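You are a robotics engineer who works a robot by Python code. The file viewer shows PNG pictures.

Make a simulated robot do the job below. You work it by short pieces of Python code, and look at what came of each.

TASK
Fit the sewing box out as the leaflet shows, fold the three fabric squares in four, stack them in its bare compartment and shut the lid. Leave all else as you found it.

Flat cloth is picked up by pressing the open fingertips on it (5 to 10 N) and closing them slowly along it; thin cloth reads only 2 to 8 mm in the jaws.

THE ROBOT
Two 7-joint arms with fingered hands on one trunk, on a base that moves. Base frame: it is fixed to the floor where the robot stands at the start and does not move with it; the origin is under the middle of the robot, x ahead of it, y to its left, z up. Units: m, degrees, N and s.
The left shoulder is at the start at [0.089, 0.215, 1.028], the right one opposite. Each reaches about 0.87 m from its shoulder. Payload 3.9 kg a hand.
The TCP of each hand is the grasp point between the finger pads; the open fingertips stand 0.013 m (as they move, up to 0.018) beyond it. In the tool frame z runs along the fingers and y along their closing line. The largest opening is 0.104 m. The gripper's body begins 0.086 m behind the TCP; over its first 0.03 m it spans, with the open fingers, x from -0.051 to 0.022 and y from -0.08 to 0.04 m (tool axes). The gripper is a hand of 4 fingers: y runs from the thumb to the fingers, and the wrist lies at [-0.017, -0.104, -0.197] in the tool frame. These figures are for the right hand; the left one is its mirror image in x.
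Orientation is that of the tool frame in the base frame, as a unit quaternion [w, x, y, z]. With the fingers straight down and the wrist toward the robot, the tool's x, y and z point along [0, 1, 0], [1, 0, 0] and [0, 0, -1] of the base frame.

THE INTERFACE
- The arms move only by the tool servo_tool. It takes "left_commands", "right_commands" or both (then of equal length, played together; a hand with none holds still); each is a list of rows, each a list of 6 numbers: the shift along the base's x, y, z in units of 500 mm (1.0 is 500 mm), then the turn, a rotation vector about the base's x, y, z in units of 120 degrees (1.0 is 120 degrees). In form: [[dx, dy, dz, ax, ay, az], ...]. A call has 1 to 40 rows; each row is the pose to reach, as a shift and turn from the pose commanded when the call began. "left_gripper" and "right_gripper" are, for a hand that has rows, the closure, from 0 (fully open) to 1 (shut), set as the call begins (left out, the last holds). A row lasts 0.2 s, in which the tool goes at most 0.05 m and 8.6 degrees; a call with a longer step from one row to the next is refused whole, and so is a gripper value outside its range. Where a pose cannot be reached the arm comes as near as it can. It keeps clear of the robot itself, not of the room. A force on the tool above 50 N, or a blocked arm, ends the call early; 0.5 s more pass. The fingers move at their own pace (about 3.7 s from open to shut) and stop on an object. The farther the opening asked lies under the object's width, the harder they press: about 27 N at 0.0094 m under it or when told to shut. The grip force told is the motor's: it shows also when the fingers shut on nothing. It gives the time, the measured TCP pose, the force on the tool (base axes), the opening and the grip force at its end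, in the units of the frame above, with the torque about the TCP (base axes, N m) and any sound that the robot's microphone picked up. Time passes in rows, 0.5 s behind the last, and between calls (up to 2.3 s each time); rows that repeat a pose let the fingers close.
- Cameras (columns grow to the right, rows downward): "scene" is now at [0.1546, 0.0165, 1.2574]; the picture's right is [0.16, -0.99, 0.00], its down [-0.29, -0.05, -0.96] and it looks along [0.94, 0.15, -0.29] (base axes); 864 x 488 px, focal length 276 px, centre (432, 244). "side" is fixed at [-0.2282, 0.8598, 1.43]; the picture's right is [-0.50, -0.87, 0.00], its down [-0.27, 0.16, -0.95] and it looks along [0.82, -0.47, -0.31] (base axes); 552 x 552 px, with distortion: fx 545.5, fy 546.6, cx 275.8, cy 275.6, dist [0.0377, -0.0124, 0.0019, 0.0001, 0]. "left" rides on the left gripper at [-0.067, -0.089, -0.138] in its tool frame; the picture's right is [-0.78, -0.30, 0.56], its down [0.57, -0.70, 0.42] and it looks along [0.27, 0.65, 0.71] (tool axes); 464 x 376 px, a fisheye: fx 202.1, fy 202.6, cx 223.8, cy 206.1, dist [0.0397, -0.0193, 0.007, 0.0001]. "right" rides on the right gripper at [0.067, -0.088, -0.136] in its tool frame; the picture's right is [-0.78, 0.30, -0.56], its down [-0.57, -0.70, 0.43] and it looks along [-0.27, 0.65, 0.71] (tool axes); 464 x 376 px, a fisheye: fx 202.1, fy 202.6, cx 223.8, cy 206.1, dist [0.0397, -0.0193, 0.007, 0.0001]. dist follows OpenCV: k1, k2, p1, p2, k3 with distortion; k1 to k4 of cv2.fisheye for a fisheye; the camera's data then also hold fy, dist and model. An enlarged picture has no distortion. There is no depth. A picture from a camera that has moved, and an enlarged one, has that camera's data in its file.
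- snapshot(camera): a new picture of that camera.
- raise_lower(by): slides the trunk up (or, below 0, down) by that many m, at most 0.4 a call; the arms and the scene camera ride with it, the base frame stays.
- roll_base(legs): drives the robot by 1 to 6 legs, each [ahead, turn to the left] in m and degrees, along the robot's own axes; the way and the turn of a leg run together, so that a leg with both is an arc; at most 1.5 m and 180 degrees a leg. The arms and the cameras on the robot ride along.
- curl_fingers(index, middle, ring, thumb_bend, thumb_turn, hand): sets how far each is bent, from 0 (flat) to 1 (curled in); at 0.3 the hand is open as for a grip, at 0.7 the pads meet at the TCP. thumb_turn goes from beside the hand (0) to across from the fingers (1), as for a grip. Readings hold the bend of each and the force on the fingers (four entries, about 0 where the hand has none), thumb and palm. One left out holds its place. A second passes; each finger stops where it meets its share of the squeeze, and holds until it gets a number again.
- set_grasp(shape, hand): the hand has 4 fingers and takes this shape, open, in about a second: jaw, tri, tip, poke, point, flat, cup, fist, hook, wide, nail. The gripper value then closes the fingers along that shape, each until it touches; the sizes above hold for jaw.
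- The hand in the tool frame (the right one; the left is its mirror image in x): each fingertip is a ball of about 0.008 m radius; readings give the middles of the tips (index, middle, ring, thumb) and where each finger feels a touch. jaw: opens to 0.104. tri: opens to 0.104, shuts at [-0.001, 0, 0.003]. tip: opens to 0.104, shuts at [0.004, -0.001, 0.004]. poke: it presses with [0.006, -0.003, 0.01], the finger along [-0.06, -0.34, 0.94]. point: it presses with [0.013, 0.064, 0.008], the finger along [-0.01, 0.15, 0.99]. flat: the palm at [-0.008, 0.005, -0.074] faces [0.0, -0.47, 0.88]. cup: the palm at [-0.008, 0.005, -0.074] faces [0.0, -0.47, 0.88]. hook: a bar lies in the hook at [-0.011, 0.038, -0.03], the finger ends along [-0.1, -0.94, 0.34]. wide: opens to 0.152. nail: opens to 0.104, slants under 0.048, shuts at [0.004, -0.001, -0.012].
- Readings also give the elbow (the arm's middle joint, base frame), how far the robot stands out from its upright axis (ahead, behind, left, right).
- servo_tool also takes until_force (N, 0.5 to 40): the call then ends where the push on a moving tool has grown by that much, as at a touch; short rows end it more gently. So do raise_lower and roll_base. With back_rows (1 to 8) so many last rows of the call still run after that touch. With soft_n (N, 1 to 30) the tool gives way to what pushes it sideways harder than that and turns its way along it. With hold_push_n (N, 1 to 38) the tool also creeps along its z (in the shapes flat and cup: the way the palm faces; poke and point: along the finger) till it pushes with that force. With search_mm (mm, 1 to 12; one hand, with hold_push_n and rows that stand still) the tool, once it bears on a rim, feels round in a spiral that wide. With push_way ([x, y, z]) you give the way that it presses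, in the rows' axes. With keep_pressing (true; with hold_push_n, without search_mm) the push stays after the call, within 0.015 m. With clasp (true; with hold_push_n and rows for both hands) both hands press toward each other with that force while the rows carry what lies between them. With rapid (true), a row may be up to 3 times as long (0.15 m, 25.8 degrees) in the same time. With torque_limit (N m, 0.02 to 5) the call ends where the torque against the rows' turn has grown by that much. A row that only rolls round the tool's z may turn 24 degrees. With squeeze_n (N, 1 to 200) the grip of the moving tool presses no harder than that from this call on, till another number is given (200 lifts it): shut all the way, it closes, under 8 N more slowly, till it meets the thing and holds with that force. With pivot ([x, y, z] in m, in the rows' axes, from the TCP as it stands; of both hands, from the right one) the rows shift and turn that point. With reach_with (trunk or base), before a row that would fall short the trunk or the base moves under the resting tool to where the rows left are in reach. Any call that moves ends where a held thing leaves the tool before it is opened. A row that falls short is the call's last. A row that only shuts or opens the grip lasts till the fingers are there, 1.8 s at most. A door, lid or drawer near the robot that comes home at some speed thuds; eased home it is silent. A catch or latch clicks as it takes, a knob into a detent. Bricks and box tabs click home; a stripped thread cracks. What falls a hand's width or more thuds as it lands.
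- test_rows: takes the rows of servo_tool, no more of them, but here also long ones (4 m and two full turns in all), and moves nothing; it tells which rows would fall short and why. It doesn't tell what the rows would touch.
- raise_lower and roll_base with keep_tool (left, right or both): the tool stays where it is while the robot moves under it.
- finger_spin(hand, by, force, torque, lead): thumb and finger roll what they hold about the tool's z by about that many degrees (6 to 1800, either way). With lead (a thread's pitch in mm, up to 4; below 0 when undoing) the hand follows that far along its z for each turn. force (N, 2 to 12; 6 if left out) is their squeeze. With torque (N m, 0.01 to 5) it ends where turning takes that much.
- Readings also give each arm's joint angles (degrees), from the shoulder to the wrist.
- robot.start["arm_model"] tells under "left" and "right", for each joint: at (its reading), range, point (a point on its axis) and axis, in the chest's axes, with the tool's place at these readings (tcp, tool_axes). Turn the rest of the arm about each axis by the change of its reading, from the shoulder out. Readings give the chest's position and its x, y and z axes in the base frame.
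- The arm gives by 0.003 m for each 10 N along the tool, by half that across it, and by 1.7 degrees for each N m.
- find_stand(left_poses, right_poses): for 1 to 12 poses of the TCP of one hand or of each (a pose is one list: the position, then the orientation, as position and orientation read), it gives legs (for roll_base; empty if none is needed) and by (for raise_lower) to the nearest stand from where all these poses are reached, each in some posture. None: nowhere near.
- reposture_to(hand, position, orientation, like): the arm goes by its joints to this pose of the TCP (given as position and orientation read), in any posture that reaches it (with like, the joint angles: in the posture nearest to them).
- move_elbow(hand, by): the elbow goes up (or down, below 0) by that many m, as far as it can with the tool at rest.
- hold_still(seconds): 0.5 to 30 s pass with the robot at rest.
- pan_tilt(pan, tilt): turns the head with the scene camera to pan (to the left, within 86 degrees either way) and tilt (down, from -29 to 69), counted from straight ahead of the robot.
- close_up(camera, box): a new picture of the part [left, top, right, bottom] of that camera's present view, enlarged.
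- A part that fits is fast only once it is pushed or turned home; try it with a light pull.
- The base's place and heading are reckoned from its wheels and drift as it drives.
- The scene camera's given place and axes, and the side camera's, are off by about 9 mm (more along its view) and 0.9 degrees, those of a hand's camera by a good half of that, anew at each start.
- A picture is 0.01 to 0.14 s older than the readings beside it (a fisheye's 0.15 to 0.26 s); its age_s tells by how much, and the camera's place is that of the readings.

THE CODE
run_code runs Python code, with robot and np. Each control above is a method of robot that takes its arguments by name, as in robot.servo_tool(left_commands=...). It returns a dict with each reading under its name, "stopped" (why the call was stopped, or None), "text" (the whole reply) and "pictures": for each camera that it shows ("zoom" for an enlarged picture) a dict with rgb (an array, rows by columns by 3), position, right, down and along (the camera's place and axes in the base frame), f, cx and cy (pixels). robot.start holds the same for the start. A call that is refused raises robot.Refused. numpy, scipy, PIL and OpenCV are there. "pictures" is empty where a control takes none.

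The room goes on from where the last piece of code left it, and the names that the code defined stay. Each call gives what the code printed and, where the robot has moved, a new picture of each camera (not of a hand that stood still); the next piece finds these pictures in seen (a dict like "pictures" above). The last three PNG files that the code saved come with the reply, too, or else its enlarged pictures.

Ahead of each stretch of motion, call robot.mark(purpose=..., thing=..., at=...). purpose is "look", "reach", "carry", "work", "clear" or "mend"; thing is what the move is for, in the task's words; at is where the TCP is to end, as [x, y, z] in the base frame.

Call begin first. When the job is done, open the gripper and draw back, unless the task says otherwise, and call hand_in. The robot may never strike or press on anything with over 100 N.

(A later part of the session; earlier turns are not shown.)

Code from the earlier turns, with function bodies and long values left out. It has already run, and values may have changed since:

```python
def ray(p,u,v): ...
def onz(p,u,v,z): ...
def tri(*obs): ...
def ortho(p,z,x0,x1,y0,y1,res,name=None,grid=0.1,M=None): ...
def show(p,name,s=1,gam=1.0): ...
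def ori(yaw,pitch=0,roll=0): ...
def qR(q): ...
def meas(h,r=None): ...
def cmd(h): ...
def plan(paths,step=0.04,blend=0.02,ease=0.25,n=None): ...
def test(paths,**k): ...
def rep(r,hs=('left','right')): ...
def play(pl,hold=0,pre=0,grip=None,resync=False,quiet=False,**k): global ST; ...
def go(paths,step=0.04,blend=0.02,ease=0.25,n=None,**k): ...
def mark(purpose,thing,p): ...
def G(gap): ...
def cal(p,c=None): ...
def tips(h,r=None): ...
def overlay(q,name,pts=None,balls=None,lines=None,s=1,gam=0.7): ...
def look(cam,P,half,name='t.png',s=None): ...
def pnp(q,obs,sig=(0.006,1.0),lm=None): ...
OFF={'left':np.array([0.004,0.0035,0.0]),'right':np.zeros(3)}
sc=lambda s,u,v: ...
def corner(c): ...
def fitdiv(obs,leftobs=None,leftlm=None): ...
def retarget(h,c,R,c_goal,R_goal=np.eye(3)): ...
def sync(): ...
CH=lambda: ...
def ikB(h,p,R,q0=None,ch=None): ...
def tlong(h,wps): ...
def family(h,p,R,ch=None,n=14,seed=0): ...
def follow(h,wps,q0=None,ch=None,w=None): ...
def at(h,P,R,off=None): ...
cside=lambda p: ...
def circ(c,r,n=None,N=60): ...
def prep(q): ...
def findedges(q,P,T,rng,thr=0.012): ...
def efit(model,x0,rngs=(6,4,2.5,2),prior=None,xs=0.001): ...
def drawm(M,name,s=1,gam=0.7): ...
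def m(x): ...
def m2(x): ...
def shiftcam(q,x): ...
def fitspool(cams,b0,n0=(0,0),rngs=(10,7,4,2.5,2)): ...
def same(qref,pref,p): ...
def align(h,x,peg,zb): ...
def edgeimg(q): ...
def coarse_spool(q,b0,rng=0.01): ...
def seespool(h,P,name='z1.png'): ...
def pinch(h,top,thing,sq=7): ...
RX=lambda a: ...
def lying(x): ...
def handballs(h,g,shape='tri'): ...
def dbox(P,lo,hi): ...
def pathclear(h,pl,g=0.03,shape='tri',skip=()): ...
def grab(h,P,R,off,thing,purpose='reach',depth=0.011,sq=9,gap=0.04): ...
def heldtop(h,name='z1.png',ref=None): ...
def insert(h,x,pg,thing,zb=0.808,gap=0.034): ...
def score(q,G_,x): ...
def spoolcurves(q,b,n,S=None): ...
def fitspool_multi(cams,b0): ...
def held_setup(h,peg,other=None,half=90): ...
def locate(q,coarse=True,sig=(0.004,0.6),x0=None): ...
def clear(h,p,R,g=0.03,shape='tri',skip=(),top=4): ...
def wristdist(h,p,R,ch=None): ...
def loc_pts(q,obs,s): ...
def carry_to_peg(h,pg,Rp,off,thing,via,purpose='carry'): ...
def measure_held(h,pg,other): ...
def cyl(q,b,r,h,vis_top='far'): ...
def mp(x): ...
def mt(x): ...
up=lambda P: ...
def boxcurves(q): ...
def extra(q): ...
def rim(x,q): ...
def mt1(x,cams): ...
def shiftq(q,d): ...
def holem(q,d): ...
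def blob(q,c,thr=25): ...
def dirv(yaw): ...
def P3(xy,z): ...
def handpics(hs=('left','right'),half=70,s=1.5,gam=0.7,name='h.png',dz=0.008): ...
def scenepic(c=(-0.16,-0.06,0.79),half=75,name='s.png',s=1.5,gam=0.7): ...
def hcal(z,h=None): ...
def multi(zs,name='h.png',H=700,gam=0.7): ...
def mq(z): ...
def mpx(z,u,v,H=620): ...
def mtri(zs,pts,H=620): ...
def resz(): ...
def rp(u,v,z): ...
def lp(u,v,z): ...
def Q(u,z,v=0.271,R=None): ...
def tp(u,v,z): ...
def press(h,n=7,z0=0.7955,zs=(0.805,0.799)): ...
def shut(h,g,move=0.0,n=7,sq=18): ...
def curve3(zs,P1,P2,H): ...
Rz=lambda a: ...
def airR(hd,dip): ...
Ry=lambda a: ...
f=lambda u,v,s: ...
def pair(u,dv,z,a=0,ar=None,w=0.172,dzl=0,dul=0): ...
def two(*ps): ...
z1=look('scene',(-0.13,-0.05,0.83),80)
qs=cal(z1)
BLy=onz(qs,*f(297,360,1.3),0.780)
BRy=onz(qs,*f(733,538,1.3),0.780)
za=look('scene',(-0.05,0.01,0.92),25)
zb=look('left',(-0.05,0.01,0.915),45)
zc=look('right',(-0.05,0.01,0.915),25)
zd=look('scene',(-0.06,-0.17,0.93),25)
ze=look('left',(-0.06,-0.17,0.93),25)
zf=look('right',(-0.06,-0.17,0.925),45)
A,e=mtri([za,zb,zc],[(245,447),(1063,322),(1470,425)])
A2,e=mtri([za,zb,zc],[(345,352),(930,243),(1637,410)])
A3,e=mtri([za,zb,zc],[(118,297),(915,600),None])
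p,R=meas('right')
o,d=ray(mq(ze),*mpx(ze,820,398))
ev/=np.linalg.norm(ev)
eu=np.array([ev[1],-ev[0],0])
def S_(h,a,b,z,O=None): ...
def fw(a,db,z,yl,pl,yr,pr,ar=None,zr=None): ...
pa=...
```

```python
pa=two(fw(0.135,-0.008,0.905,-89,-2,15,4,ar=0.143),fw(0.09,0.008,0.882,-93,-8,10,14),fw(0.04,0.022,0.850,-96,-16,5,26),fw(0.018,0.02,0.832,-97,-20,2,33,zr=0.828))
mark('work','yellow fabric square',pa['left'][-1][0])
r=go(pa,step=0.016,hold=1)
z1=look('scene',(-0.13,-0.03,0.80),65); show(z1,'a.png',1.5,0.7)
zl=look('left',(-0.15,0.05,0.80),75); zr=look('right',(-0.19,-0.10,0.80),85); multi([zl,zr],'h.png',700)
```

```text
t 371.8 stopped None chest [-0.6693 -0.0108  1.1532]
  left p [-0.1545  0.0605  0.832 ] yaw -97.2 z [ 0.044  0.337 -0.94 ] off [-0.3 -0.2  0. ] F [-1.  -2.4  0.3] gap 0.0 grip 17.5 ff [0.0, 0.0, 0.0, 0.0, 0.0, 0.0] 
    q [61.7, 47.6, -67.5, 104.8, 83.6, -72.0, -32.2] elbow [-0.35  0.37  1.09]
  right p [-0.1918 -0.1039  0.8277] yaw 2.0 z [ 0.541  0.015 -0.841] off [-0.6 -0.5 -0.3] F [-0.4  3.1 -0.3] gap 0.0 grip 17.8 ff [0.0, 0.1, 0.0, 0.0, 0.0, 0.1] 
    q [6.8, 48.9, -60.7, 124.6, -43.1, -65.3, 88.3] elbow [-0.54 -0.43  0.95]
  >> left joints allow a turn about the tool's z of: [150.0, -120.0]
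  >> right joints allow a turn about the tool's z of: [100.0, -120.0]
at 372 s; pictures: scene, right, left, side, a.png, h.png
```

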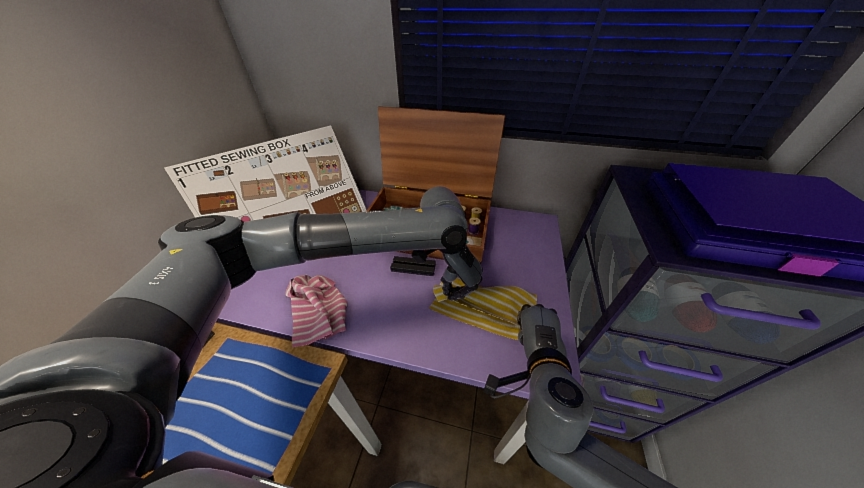

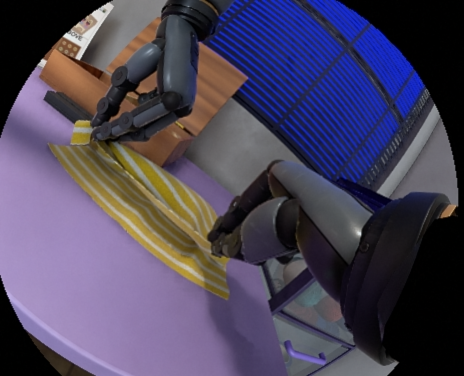

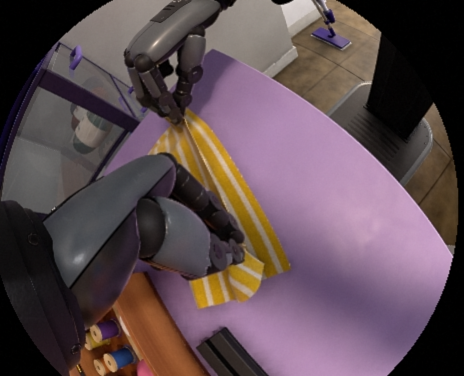

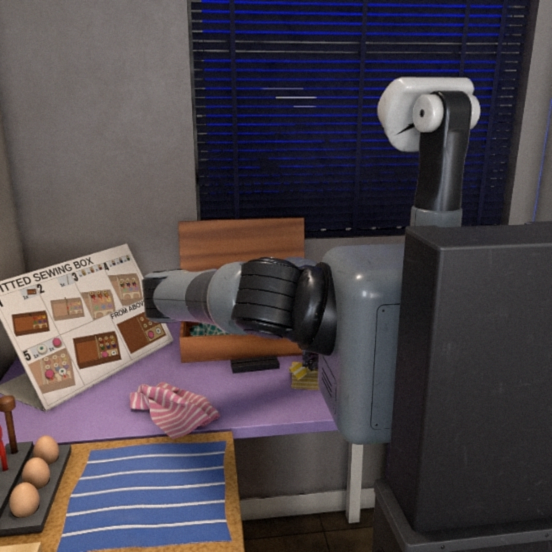

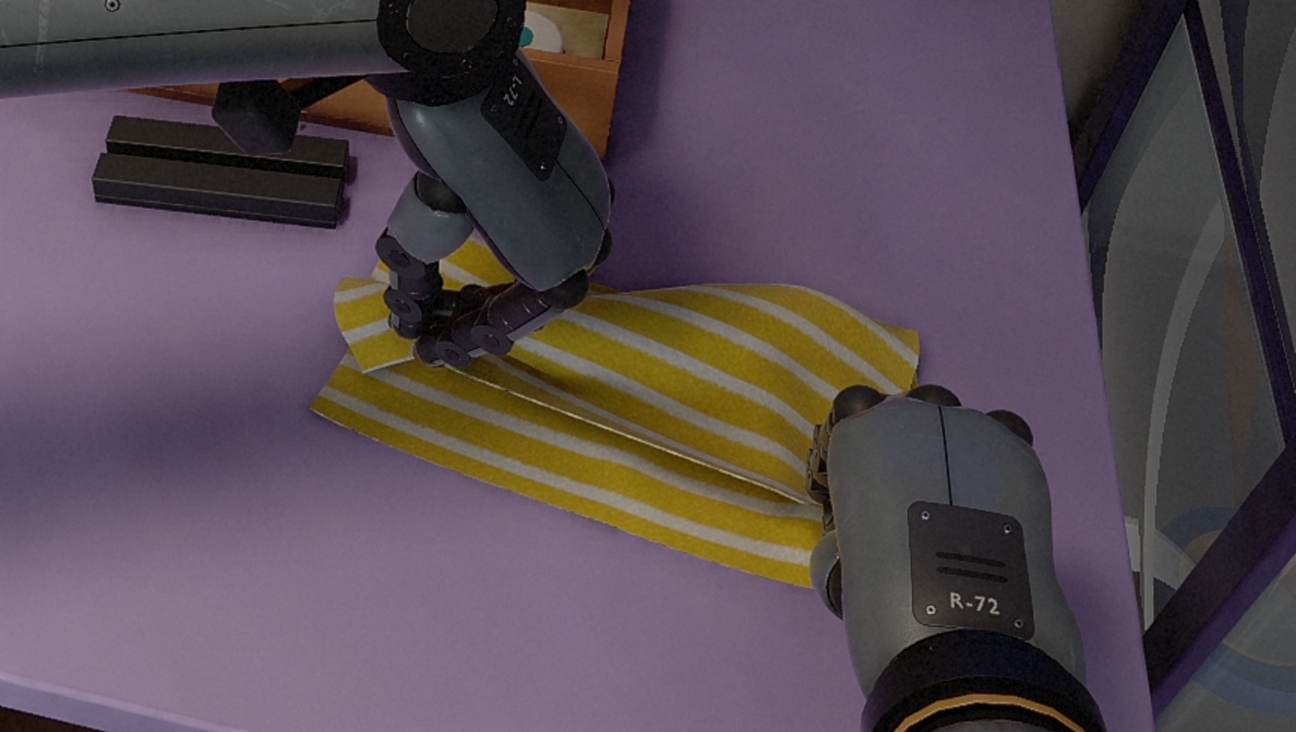

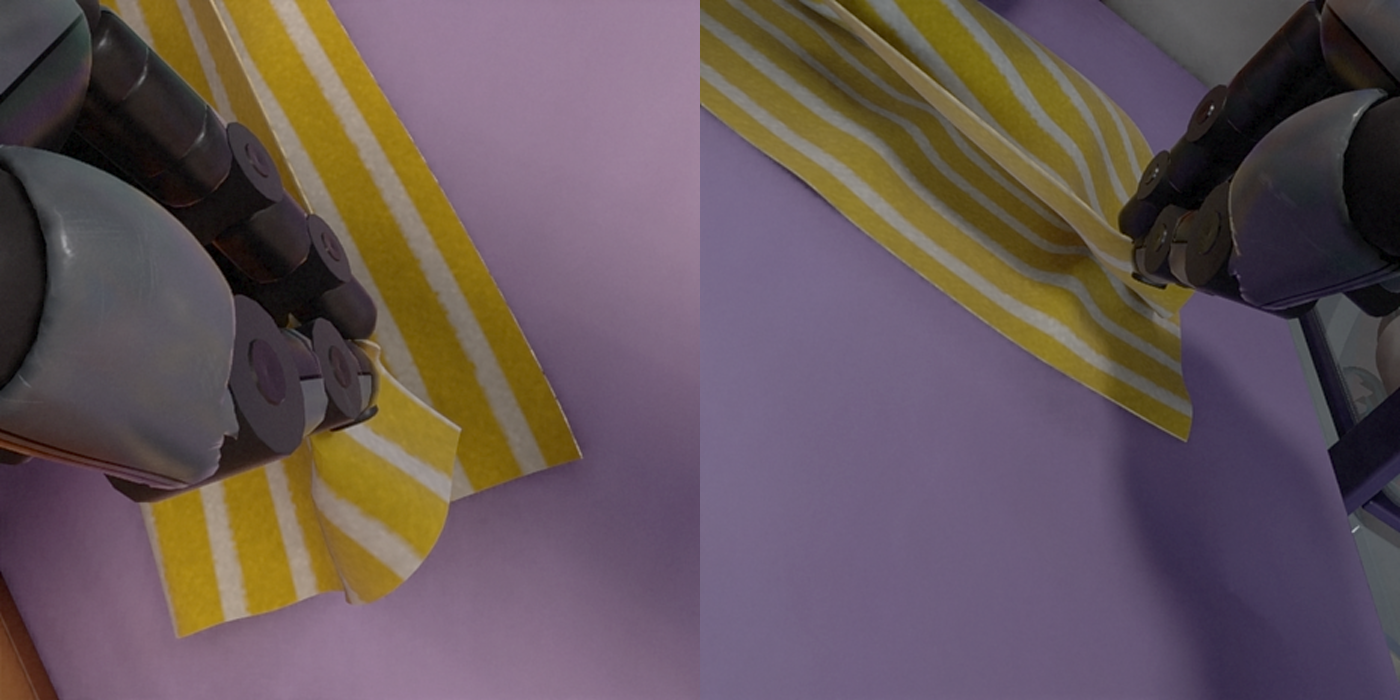

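```python
qs=cal(z1); H=700
BL2=onz(qs,*f(308,407,1.5),0.780); print('BL',BL2,onz(mq(zl),*mpx(zl,582,458,H),0.780))
BR2=onz(mq(zr),*mpx(zr,1188,441,H),0.780); print('BR',BR2, onz(qs,*f(810,587,1.5),0.780))
print('A',tri((qs,*f(362,373,1.5)),(mq(zl),*mpx(zl,461,429,H))))
print('foldL',onz(mq(zl),*mpx(zl,178,638,H),0.785),'foldR',onz(qs,*f(918,332,1.5),0.785), onz(qs,*f(790,285,1.5),0.80))
print(meas('left')[0]+OFF['left'],meas('right')[0]+OFF['right'])
ze=look('left',meas('right')[0]+[0.02,0,-0.02],35); zf=look('right',meas('right')[0]+[0.02,0,-0.02],45); multi([ze,zf],'g.png',700,0.6)
```

```text
BL [-0.1702  0.1107  0.78  ] [-0.1743  0.1095  0.78  ]
BR [-0.1978 -0.1521  0.78  ] [-0.2057 -0.1027  0.78  ]
A (array([-0.1602,  0.0892,  0.7982]), array([0.0002, 0.0002]))
foldL [-0.0579  0.0859  0.785 ] foldR [-0.0729 -0.1469  0.785 ] [-0.0715 -0.0881  0.8   ]
[-0.1515  0.0645  0.8295] [-0.1898 -0.1076  0.8272]
at 372 s; pictures: g.png
```

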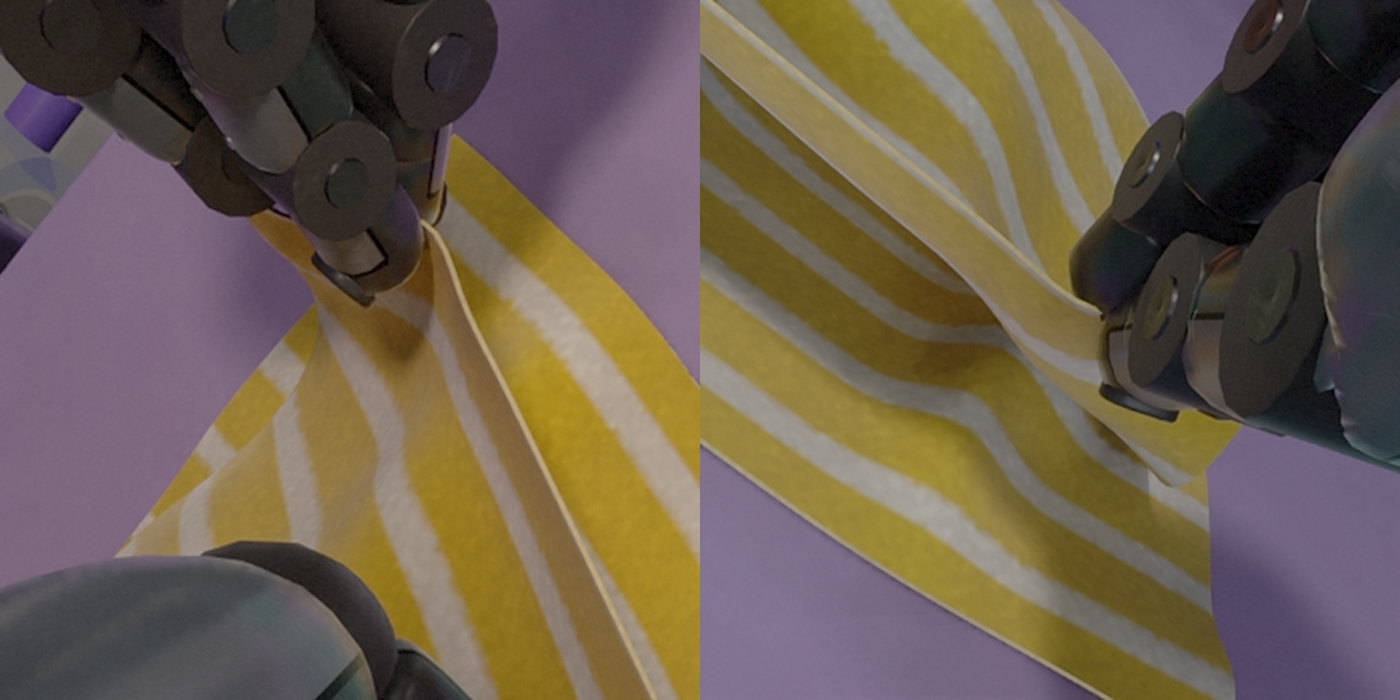

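```python
print('BR',tri((mq(zr),*mpx(zr,1188,441,700)),(mq(ze),*mpx(ze,452,135,700))), onz(mq(ze),*mpx(ze,452,135,700),0.78))
print(onz(mq(ze),*mpx(ze,118,553,700),0.78))
im=ortho(qs,0.781,-0.26,0.0,-0.22,0.16,0.0004,'a.png',grid=0.05)
```

```text
BR (array([-0.2058, -0.1468,  0.7866]), array([0.0006, 0.0006])) [-0.2055 -0.1559  0.78  ]
[-0.1083 -0.152   0.78  ]
at 372 s; pictures: a.png
```

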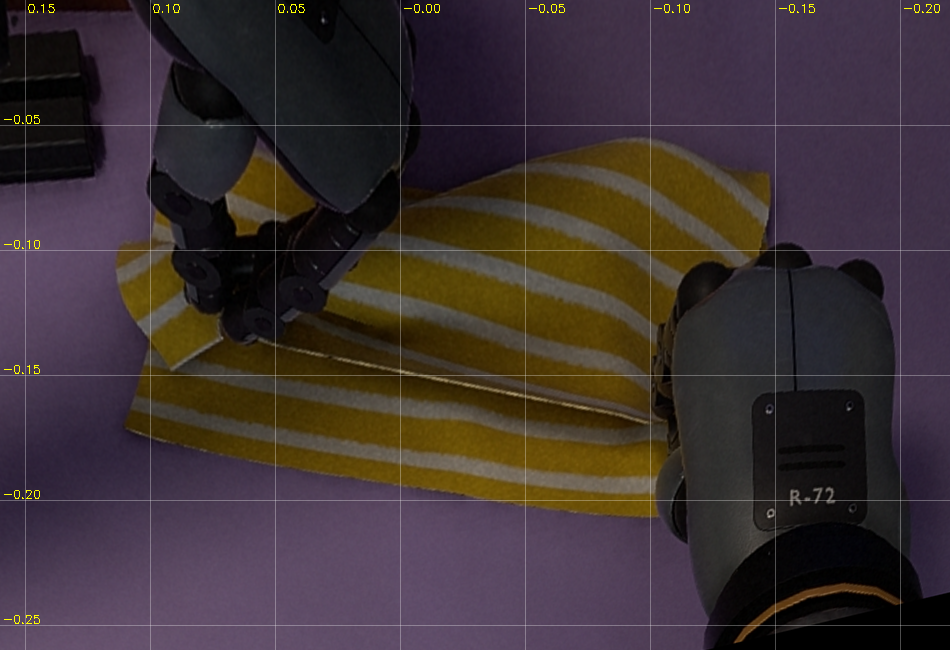

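```python
T=lambda h,u,v,z:P3(np.array([u,v,0])-OFF[h],z)
pa={'left':[(T('left',-0.168,0.060,0.822),ori(-97,-21)),(T('left',-0.172,0.051,0.803),ori(-97,-21))],
    'right':[(T('right',-0.194,-0.114,0.819),ori(2,34)),(T('right',-0.196,-0.123,0.805),ori(2,35))]}
mark('work','yellow fabric square',pa['left'][-1][0])
r=go(pa,step=0.01,blend=0.008,hold=1)
z1=look('scene',(-0.13,-0.03,0.80),65); show(z1,'a.png',1.5,0.7)
zl=look('left',(-0.15,0.05,0.80),75); zr=look('right',(-0.19,-0.10,0.80),85); ze=look('left',meas('right')[0]+[0.03,0,-0.01],35); multi([zl,ze,zr],'h.png',620)
```

```text
t 373.8 stopped None chest [-0.6694 -0.0107  1.1532]
  left p [-0.1747  0.0468  0.8035] yaw -96.9 z [ 0.047  0.349 -0.936] off [ 0.3 -0.2  0.5] F [-0.7 -1.9  0.3] gap 0.0 grip 17.9 ff [0.0, 0.0, 0.0, 0.0, 0.0, 0.1] 
    q [59.6, 45.8, -70.4, 106.7, 78.4, -69.9, -28.3] elbow [-0.35  0.36  1.08]
  right p [-0.1981 -0.1195  0.8048] yaw 2.0 z [ 0.573  0.016 -0.82 ] off [-0.1 -0.2 -0.2] F [-0.4  3.3 -0.3] gap 0.0 grip 17.9 ff [0.0, 0.0, 0.0, 0.1, 0.0, 0.1] 
    q [3.4, 51.0, -60.6, 121.2, -50.2, -61.2, 95.4] elbow [-0.56 -0.44  0.95]
  >> left joints allow a turn about the tool's z of: [160.0, -120.0]
  >> right joints allow a turn about the tool's z of: [110.0, -240.0]
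at 374 s; pictures: scene, right, left, side, a.png, h.png
```

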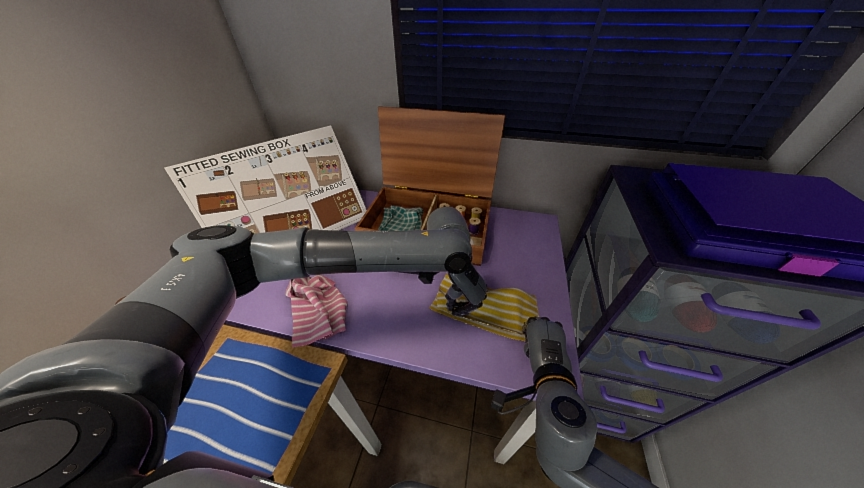

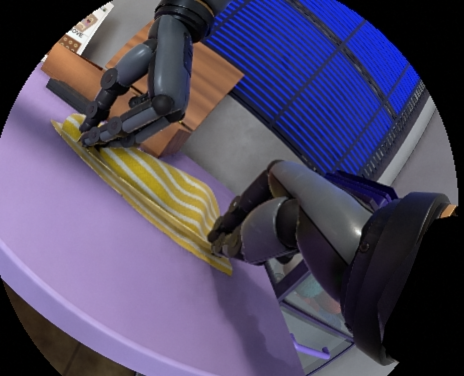

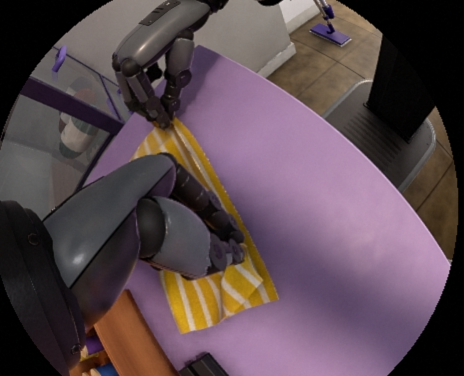

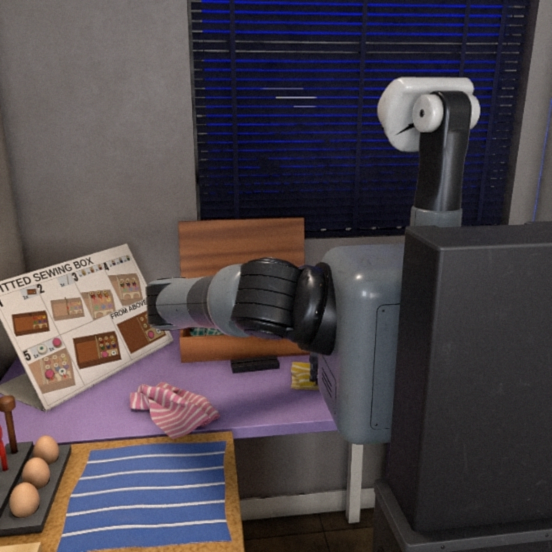

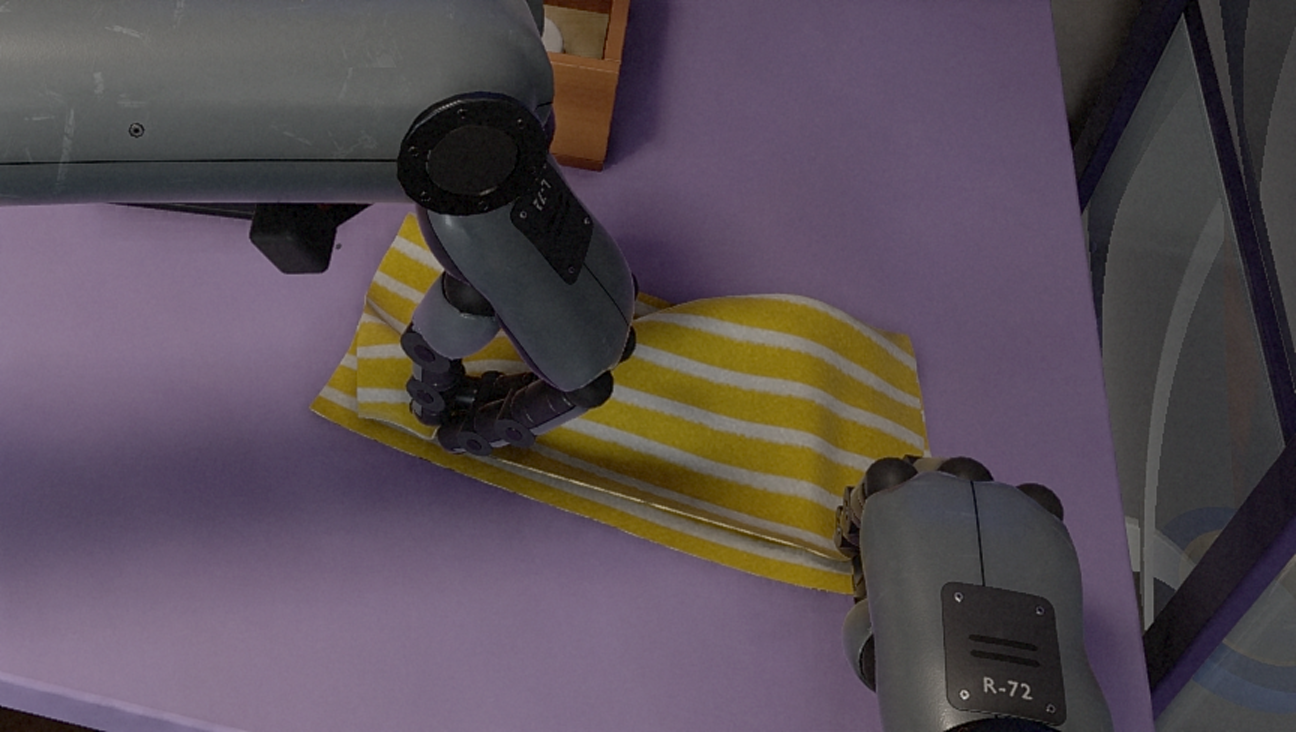

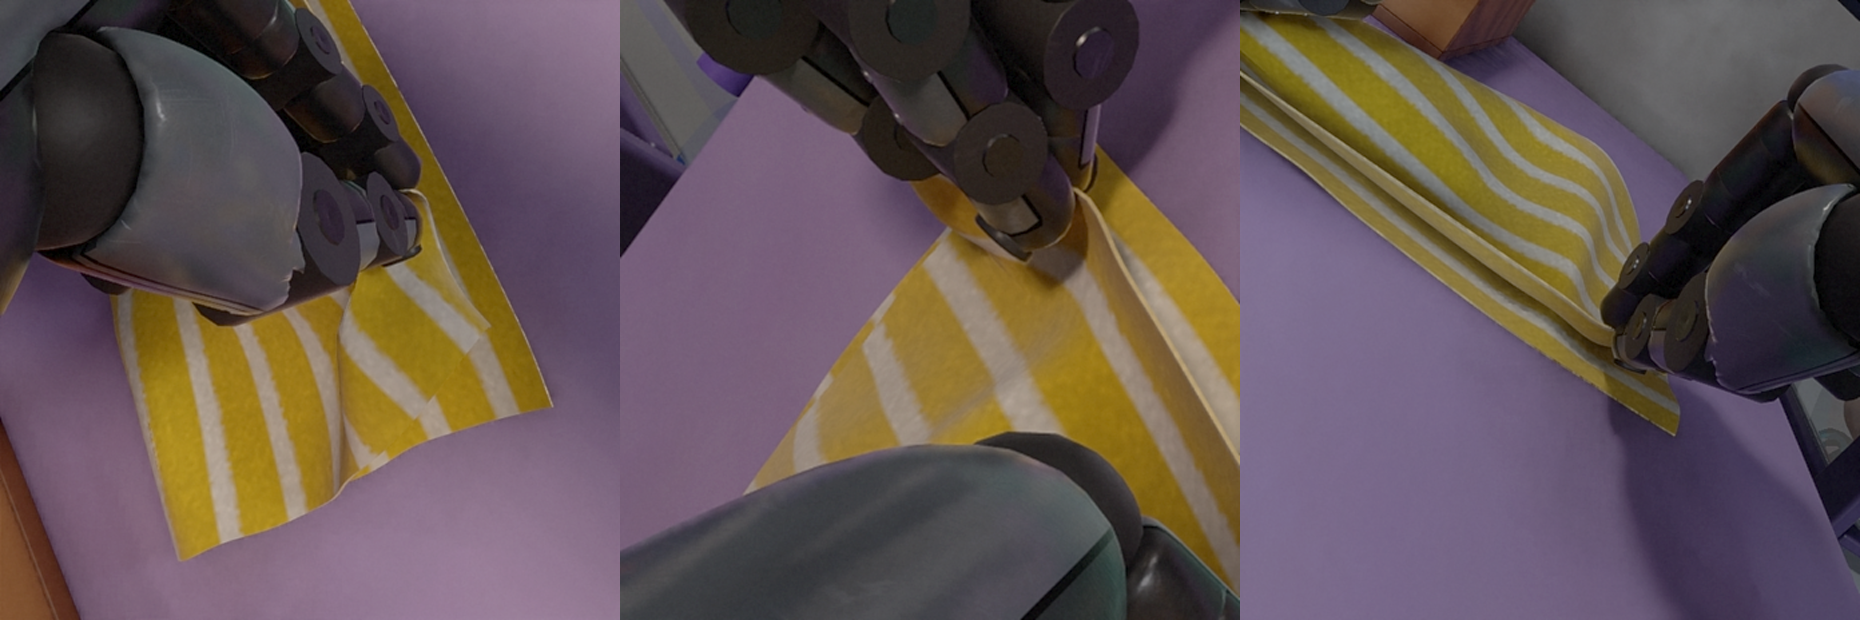

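```python
pl_,Rl=cmd('left'); pr_,Rr=cmd('right')
mark('clear','yellow fabric square',pr_+[-0.03,-0.06,0.09])
L=[(pl_+d,Rl) for d in np.array([[0,0,0],[-0.001,0.001,-0.001],[-0.002,0.003,-0.002],[-0.002,0.004,-0.001],[-0.002,0.005,0.003],[-0.001,0.005,0.012],[0,0.004,0.026]])]
Rt=[(pr_+d,Rr) for d in np.array([[0,0,0],[-0.001,0,0.001],[-0.004,0,0.002],[-0.009,0,0.005],[-0.016,-0.001,0.010],[-0.023,-0.003,0.02],[-0.028,-0.006,0.034]])]
r=play({'left':L,'right':Rt},grip={'left':G(0.03),'right':G(0.026)},quiet=True)
pa={'left':[(np.array([-0.165,0.035,0.865]),ori(-97,-10)),(np.array([-0.14,0.0,0.885]),ori(-97,0))],'right':[(np.array([-0.225,-0.15,0.875]),ori(8,27)),(np.array([-0.21,-0.20,0.90]),ori(15,18))]}
r=go(pa,step=0.025,grip={'left':G(0.07)})
z1=look('scene',(-0.13,-0.03,0.79),62); show(z1,'a.png',1.5,0.7)
zl=look('left',(-0.13,0.0,0.79),110); zr=look('right',(-0.14,-0.04,0.79),90); multi([zl,zr],'h.png',700)
```

```text
t 380.0 stopped None chest [-0.6695 -0.0109  1.1532]
  left p [-0.1399 -0.0004  0.8848] yaw -97.0 z [-0.     0.002 -1.   ] off [ 0.1 -0.4 -0.2] F [-0.4 -0.4 -0.1] gap 0.0715 grip 0.1 ff [0.0, 0.0, 0.0, 0.0, 0.0, 0.1] 
    q [59.9, 45.7, -57.3, 100.9, 97.1, -65.5, -39.7] elbow [-0.35  0.36  1.08]
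  right p [-0.2103 -0.2013  0.9002] yaw 15.3 z [ 0.294  0.077 -0.953] off [-0.3 -1.3  0.2] F [-0.9  0.6 -0.2] gap 0.026 grip 0.1 ff [0.0, 0.1, 0.0, 0.0, 0.0, 0.0] 
    q [87.6, 101.9, -130.8, 143.7, -19.1, -38.3, 110.8] elbow [-0.52 -0.5   1.24]
  >> left joints allow a turn about the tool's z of: [150.0, -180.0]
  >> right joints allow a turn about the tool's z of: [0.0, -360.0]
at 380 s; pictures: scene, right, left, side, a.png, h.png
```

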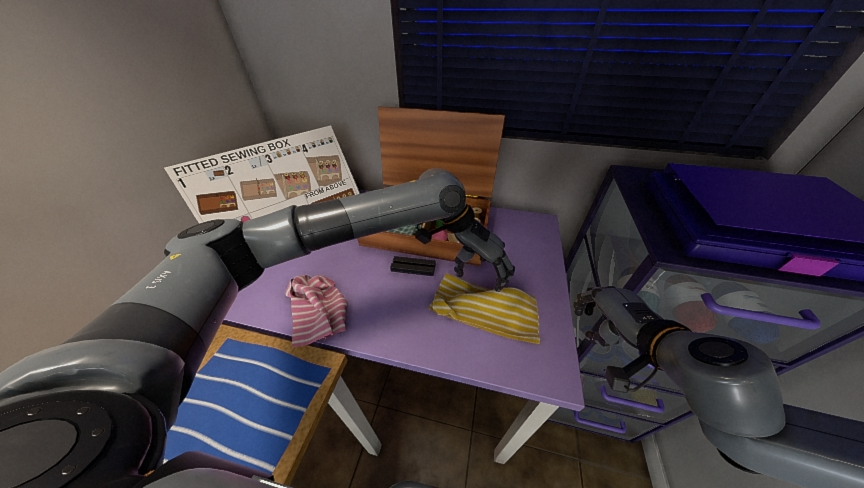

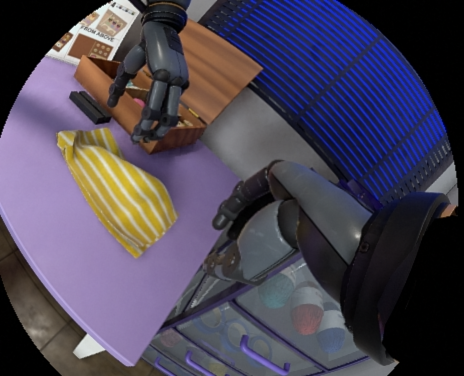

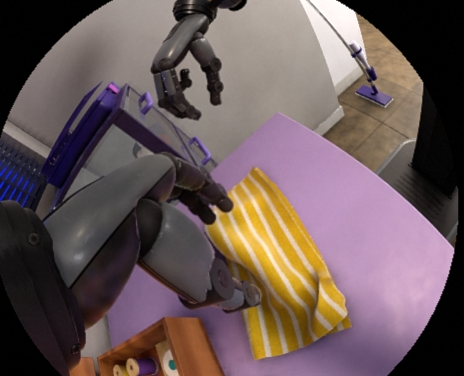

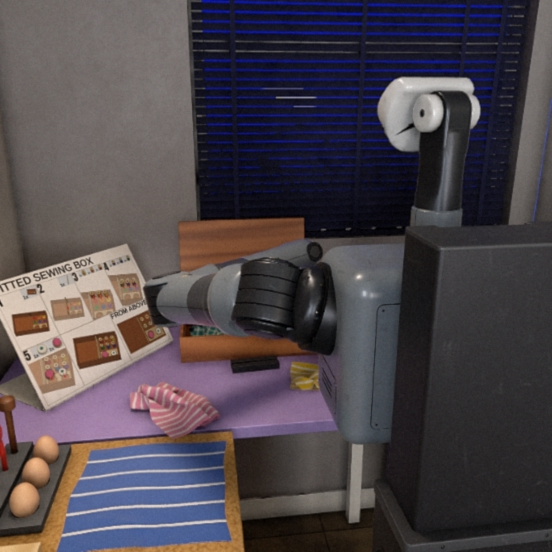

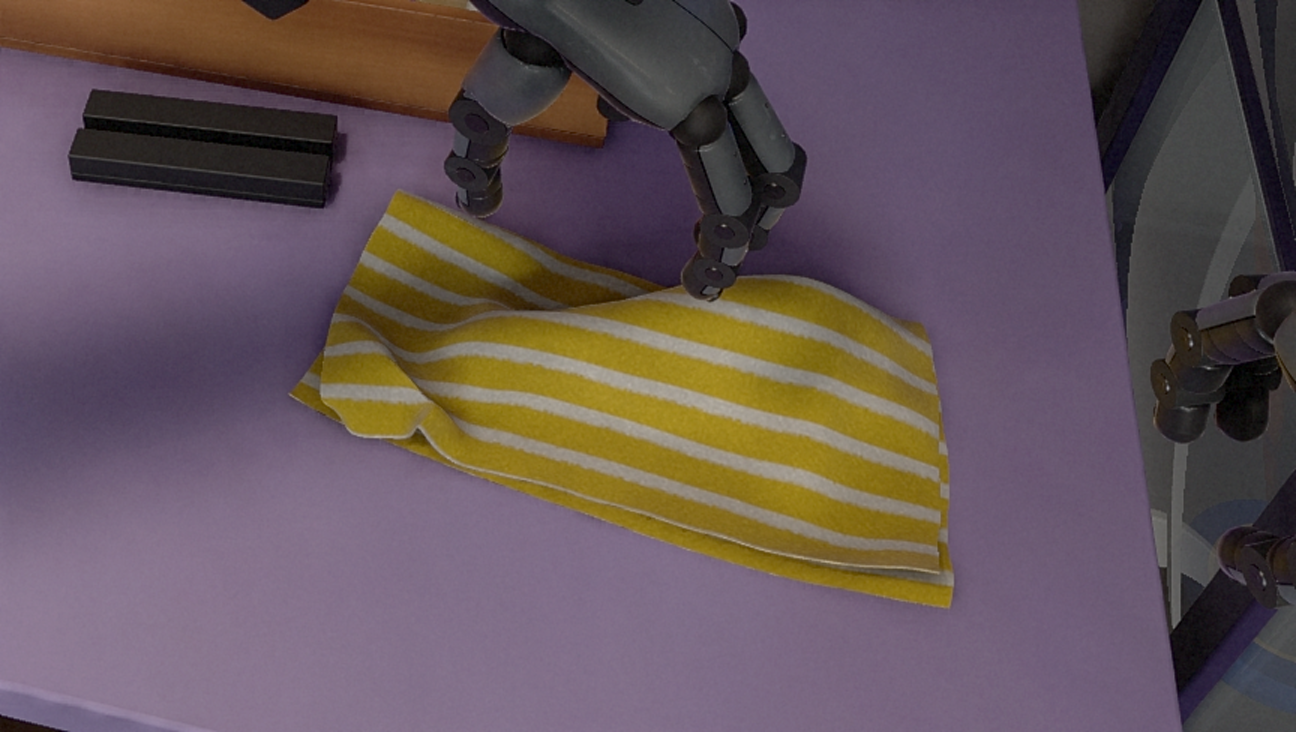

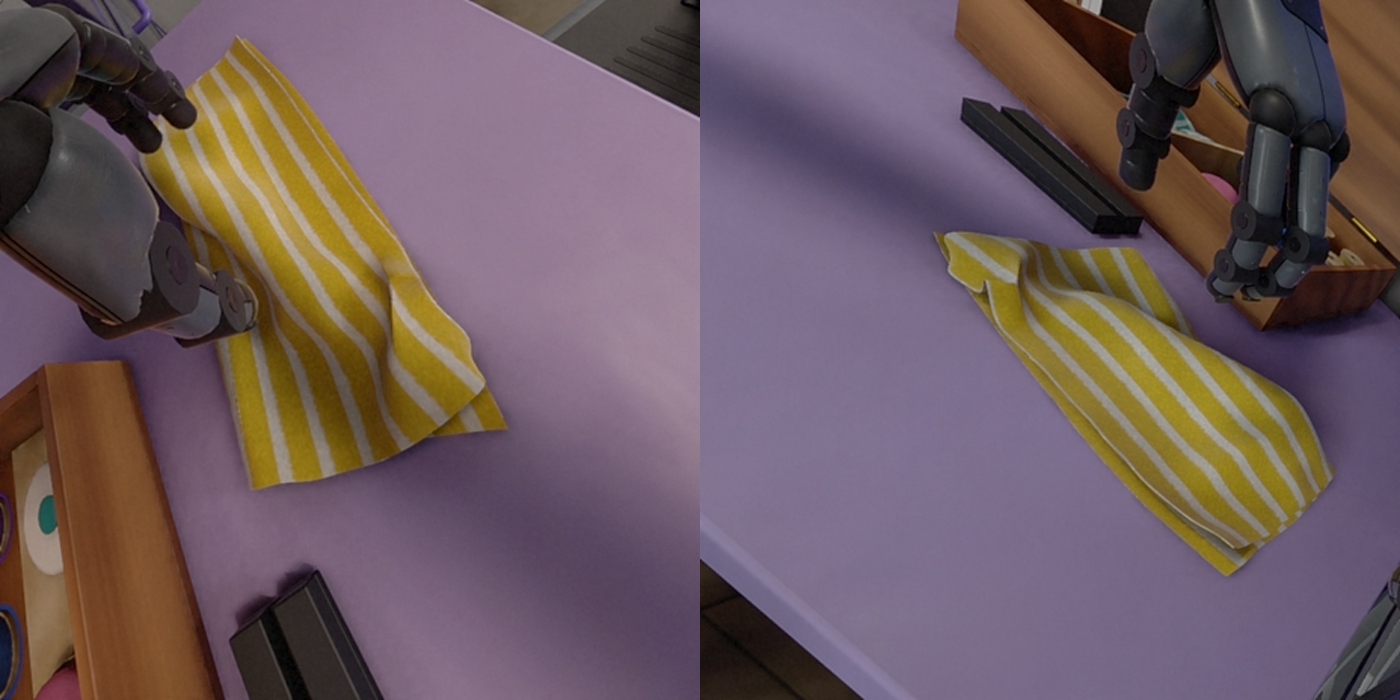

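```python
za=look('scene',(-0.12,0.04,0.79),32); zb=look('left',(-0.12,0.04,0.79),70); zc=look('right',(-0.12,0.04,0.79),40); multi([za,zb,zc],'h.png',620,0.6)
zd=look('scene',(-0.13,-0.09,0.79),32); ze=look('left',(-0.13,-0.09,0.79),45); zf=look('right',(-0.13,-0.09,0.79),60); multi([zd,ze,zf],'g.png',620,0.6)
zs=look('side',(-0.12,0.05,0.79),30); show(zs,'a.png',1.2,0.7)
```

```text
at 380 s; pictures: h.png, g.png, a.png
```

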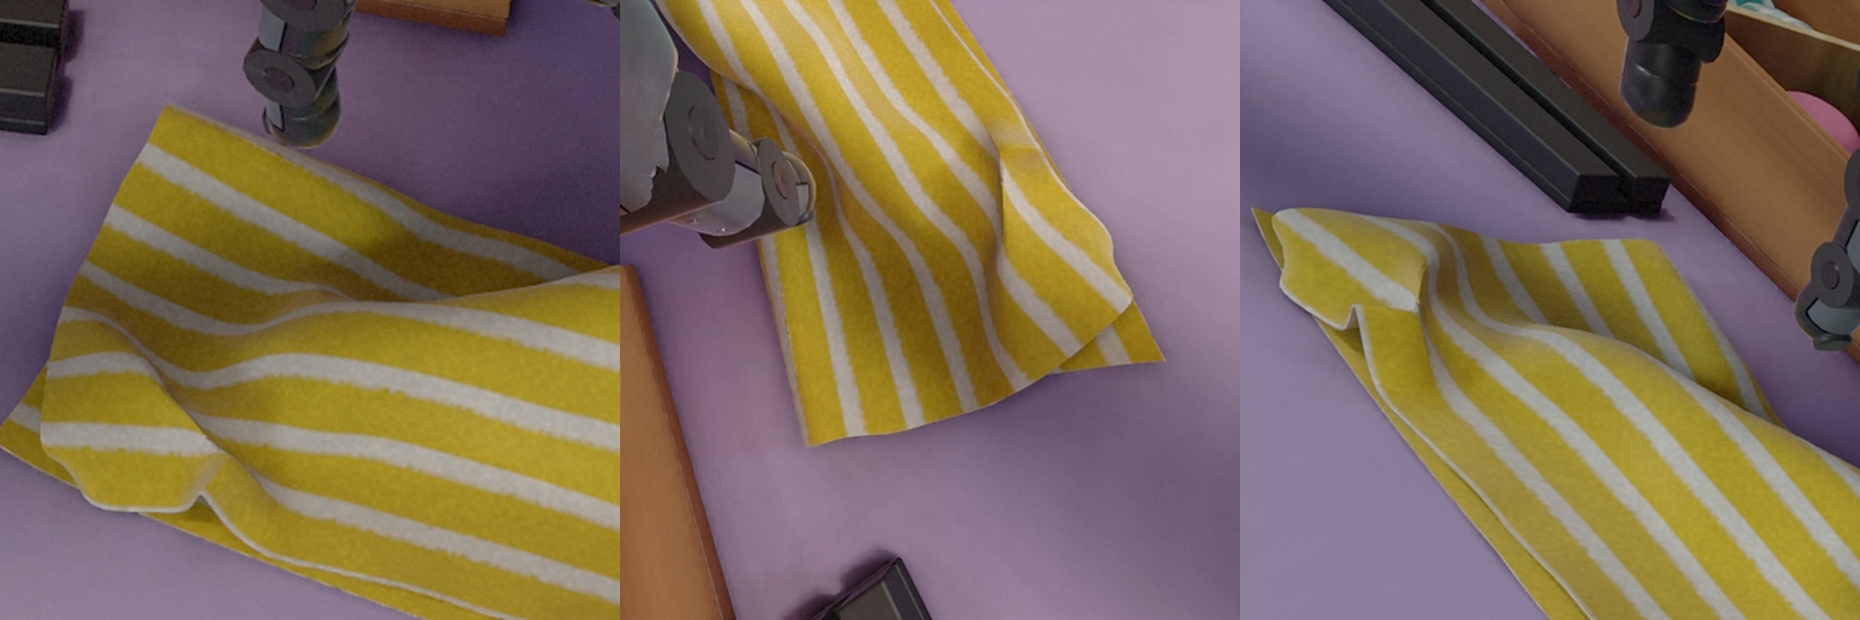

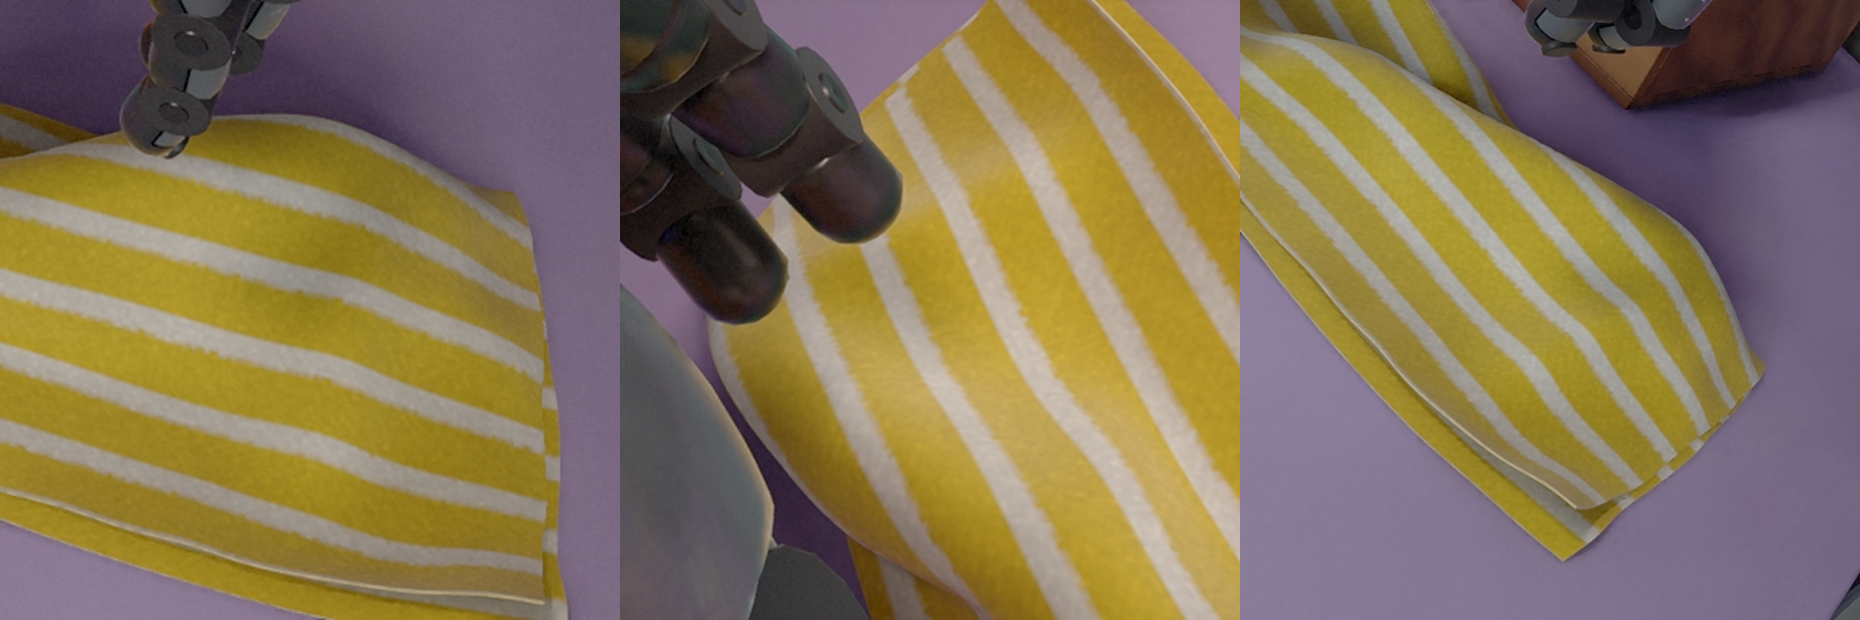

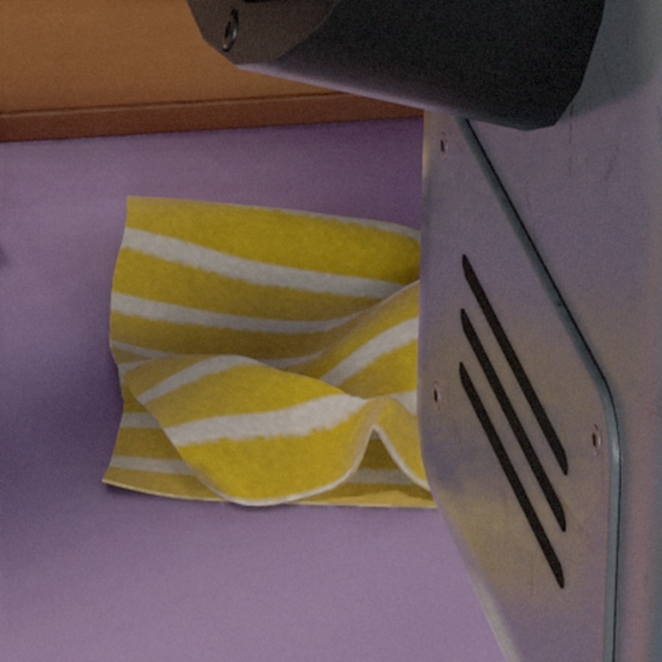

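```python
pc=T('left',-0.130,-0.028,0.80)
mark('reach','yellow fabric square',P3(pc,0.7955))
ST=robot.set_grasp(shape='jaw',hand='left')
R2=ori(-96.5)
r=go({'left':[(P3(pc,0.85),R2),(P3(pc,0.812),R2)]},step=0.018,grip={'left':G(0.07)},quiet=True)
r=press('left'); rep(r,['left']); print(tips('left').round(3))
za=look('scene',(-0.13,-0.03,0.79),50); zb=look('left',(-0.13,-0.0,0.79),100); zc=look('right',(-0.13,-0.04,0.79),75); multi([za,zb,zc],'h.png',620,0.6)
```

```text
t 384.4 stopped None chest [-0.6704 -0.0107  1.153 ]
  left p [-0.1327 -0.0332  0.7937] yaw -96.4 z [ 0.003 -0.01  -1.   ] off [ 0.3 -1.2 -1.8] F [-0.7  0.9  7.2] gap 0.073 grip 10.0 ff [0.0, 0.0, 0.0, 0.0, 0.0, 0.1] 
    q [55.8, 35.5, -62.7, 90.0, 90.4, -58.8, -44.3] elbow [-0.35  0.32  1.04]
  >> left_mean force: [-0.26, 1.14, 8.99]
  >> right_mean force: [-0.37, 0.73, 0.0]
  >> left joints allow a turn about the tool's z of: [130.0, -150.0]
[[-0.149 -0.075  0.789]
 [-0.127 -0.075  0.79 ]
 [-0.104 -0.079  0.794]
 [-0.128  0.009  0.791]]
at 385 s; pictures: scene, left, side, h.png
```

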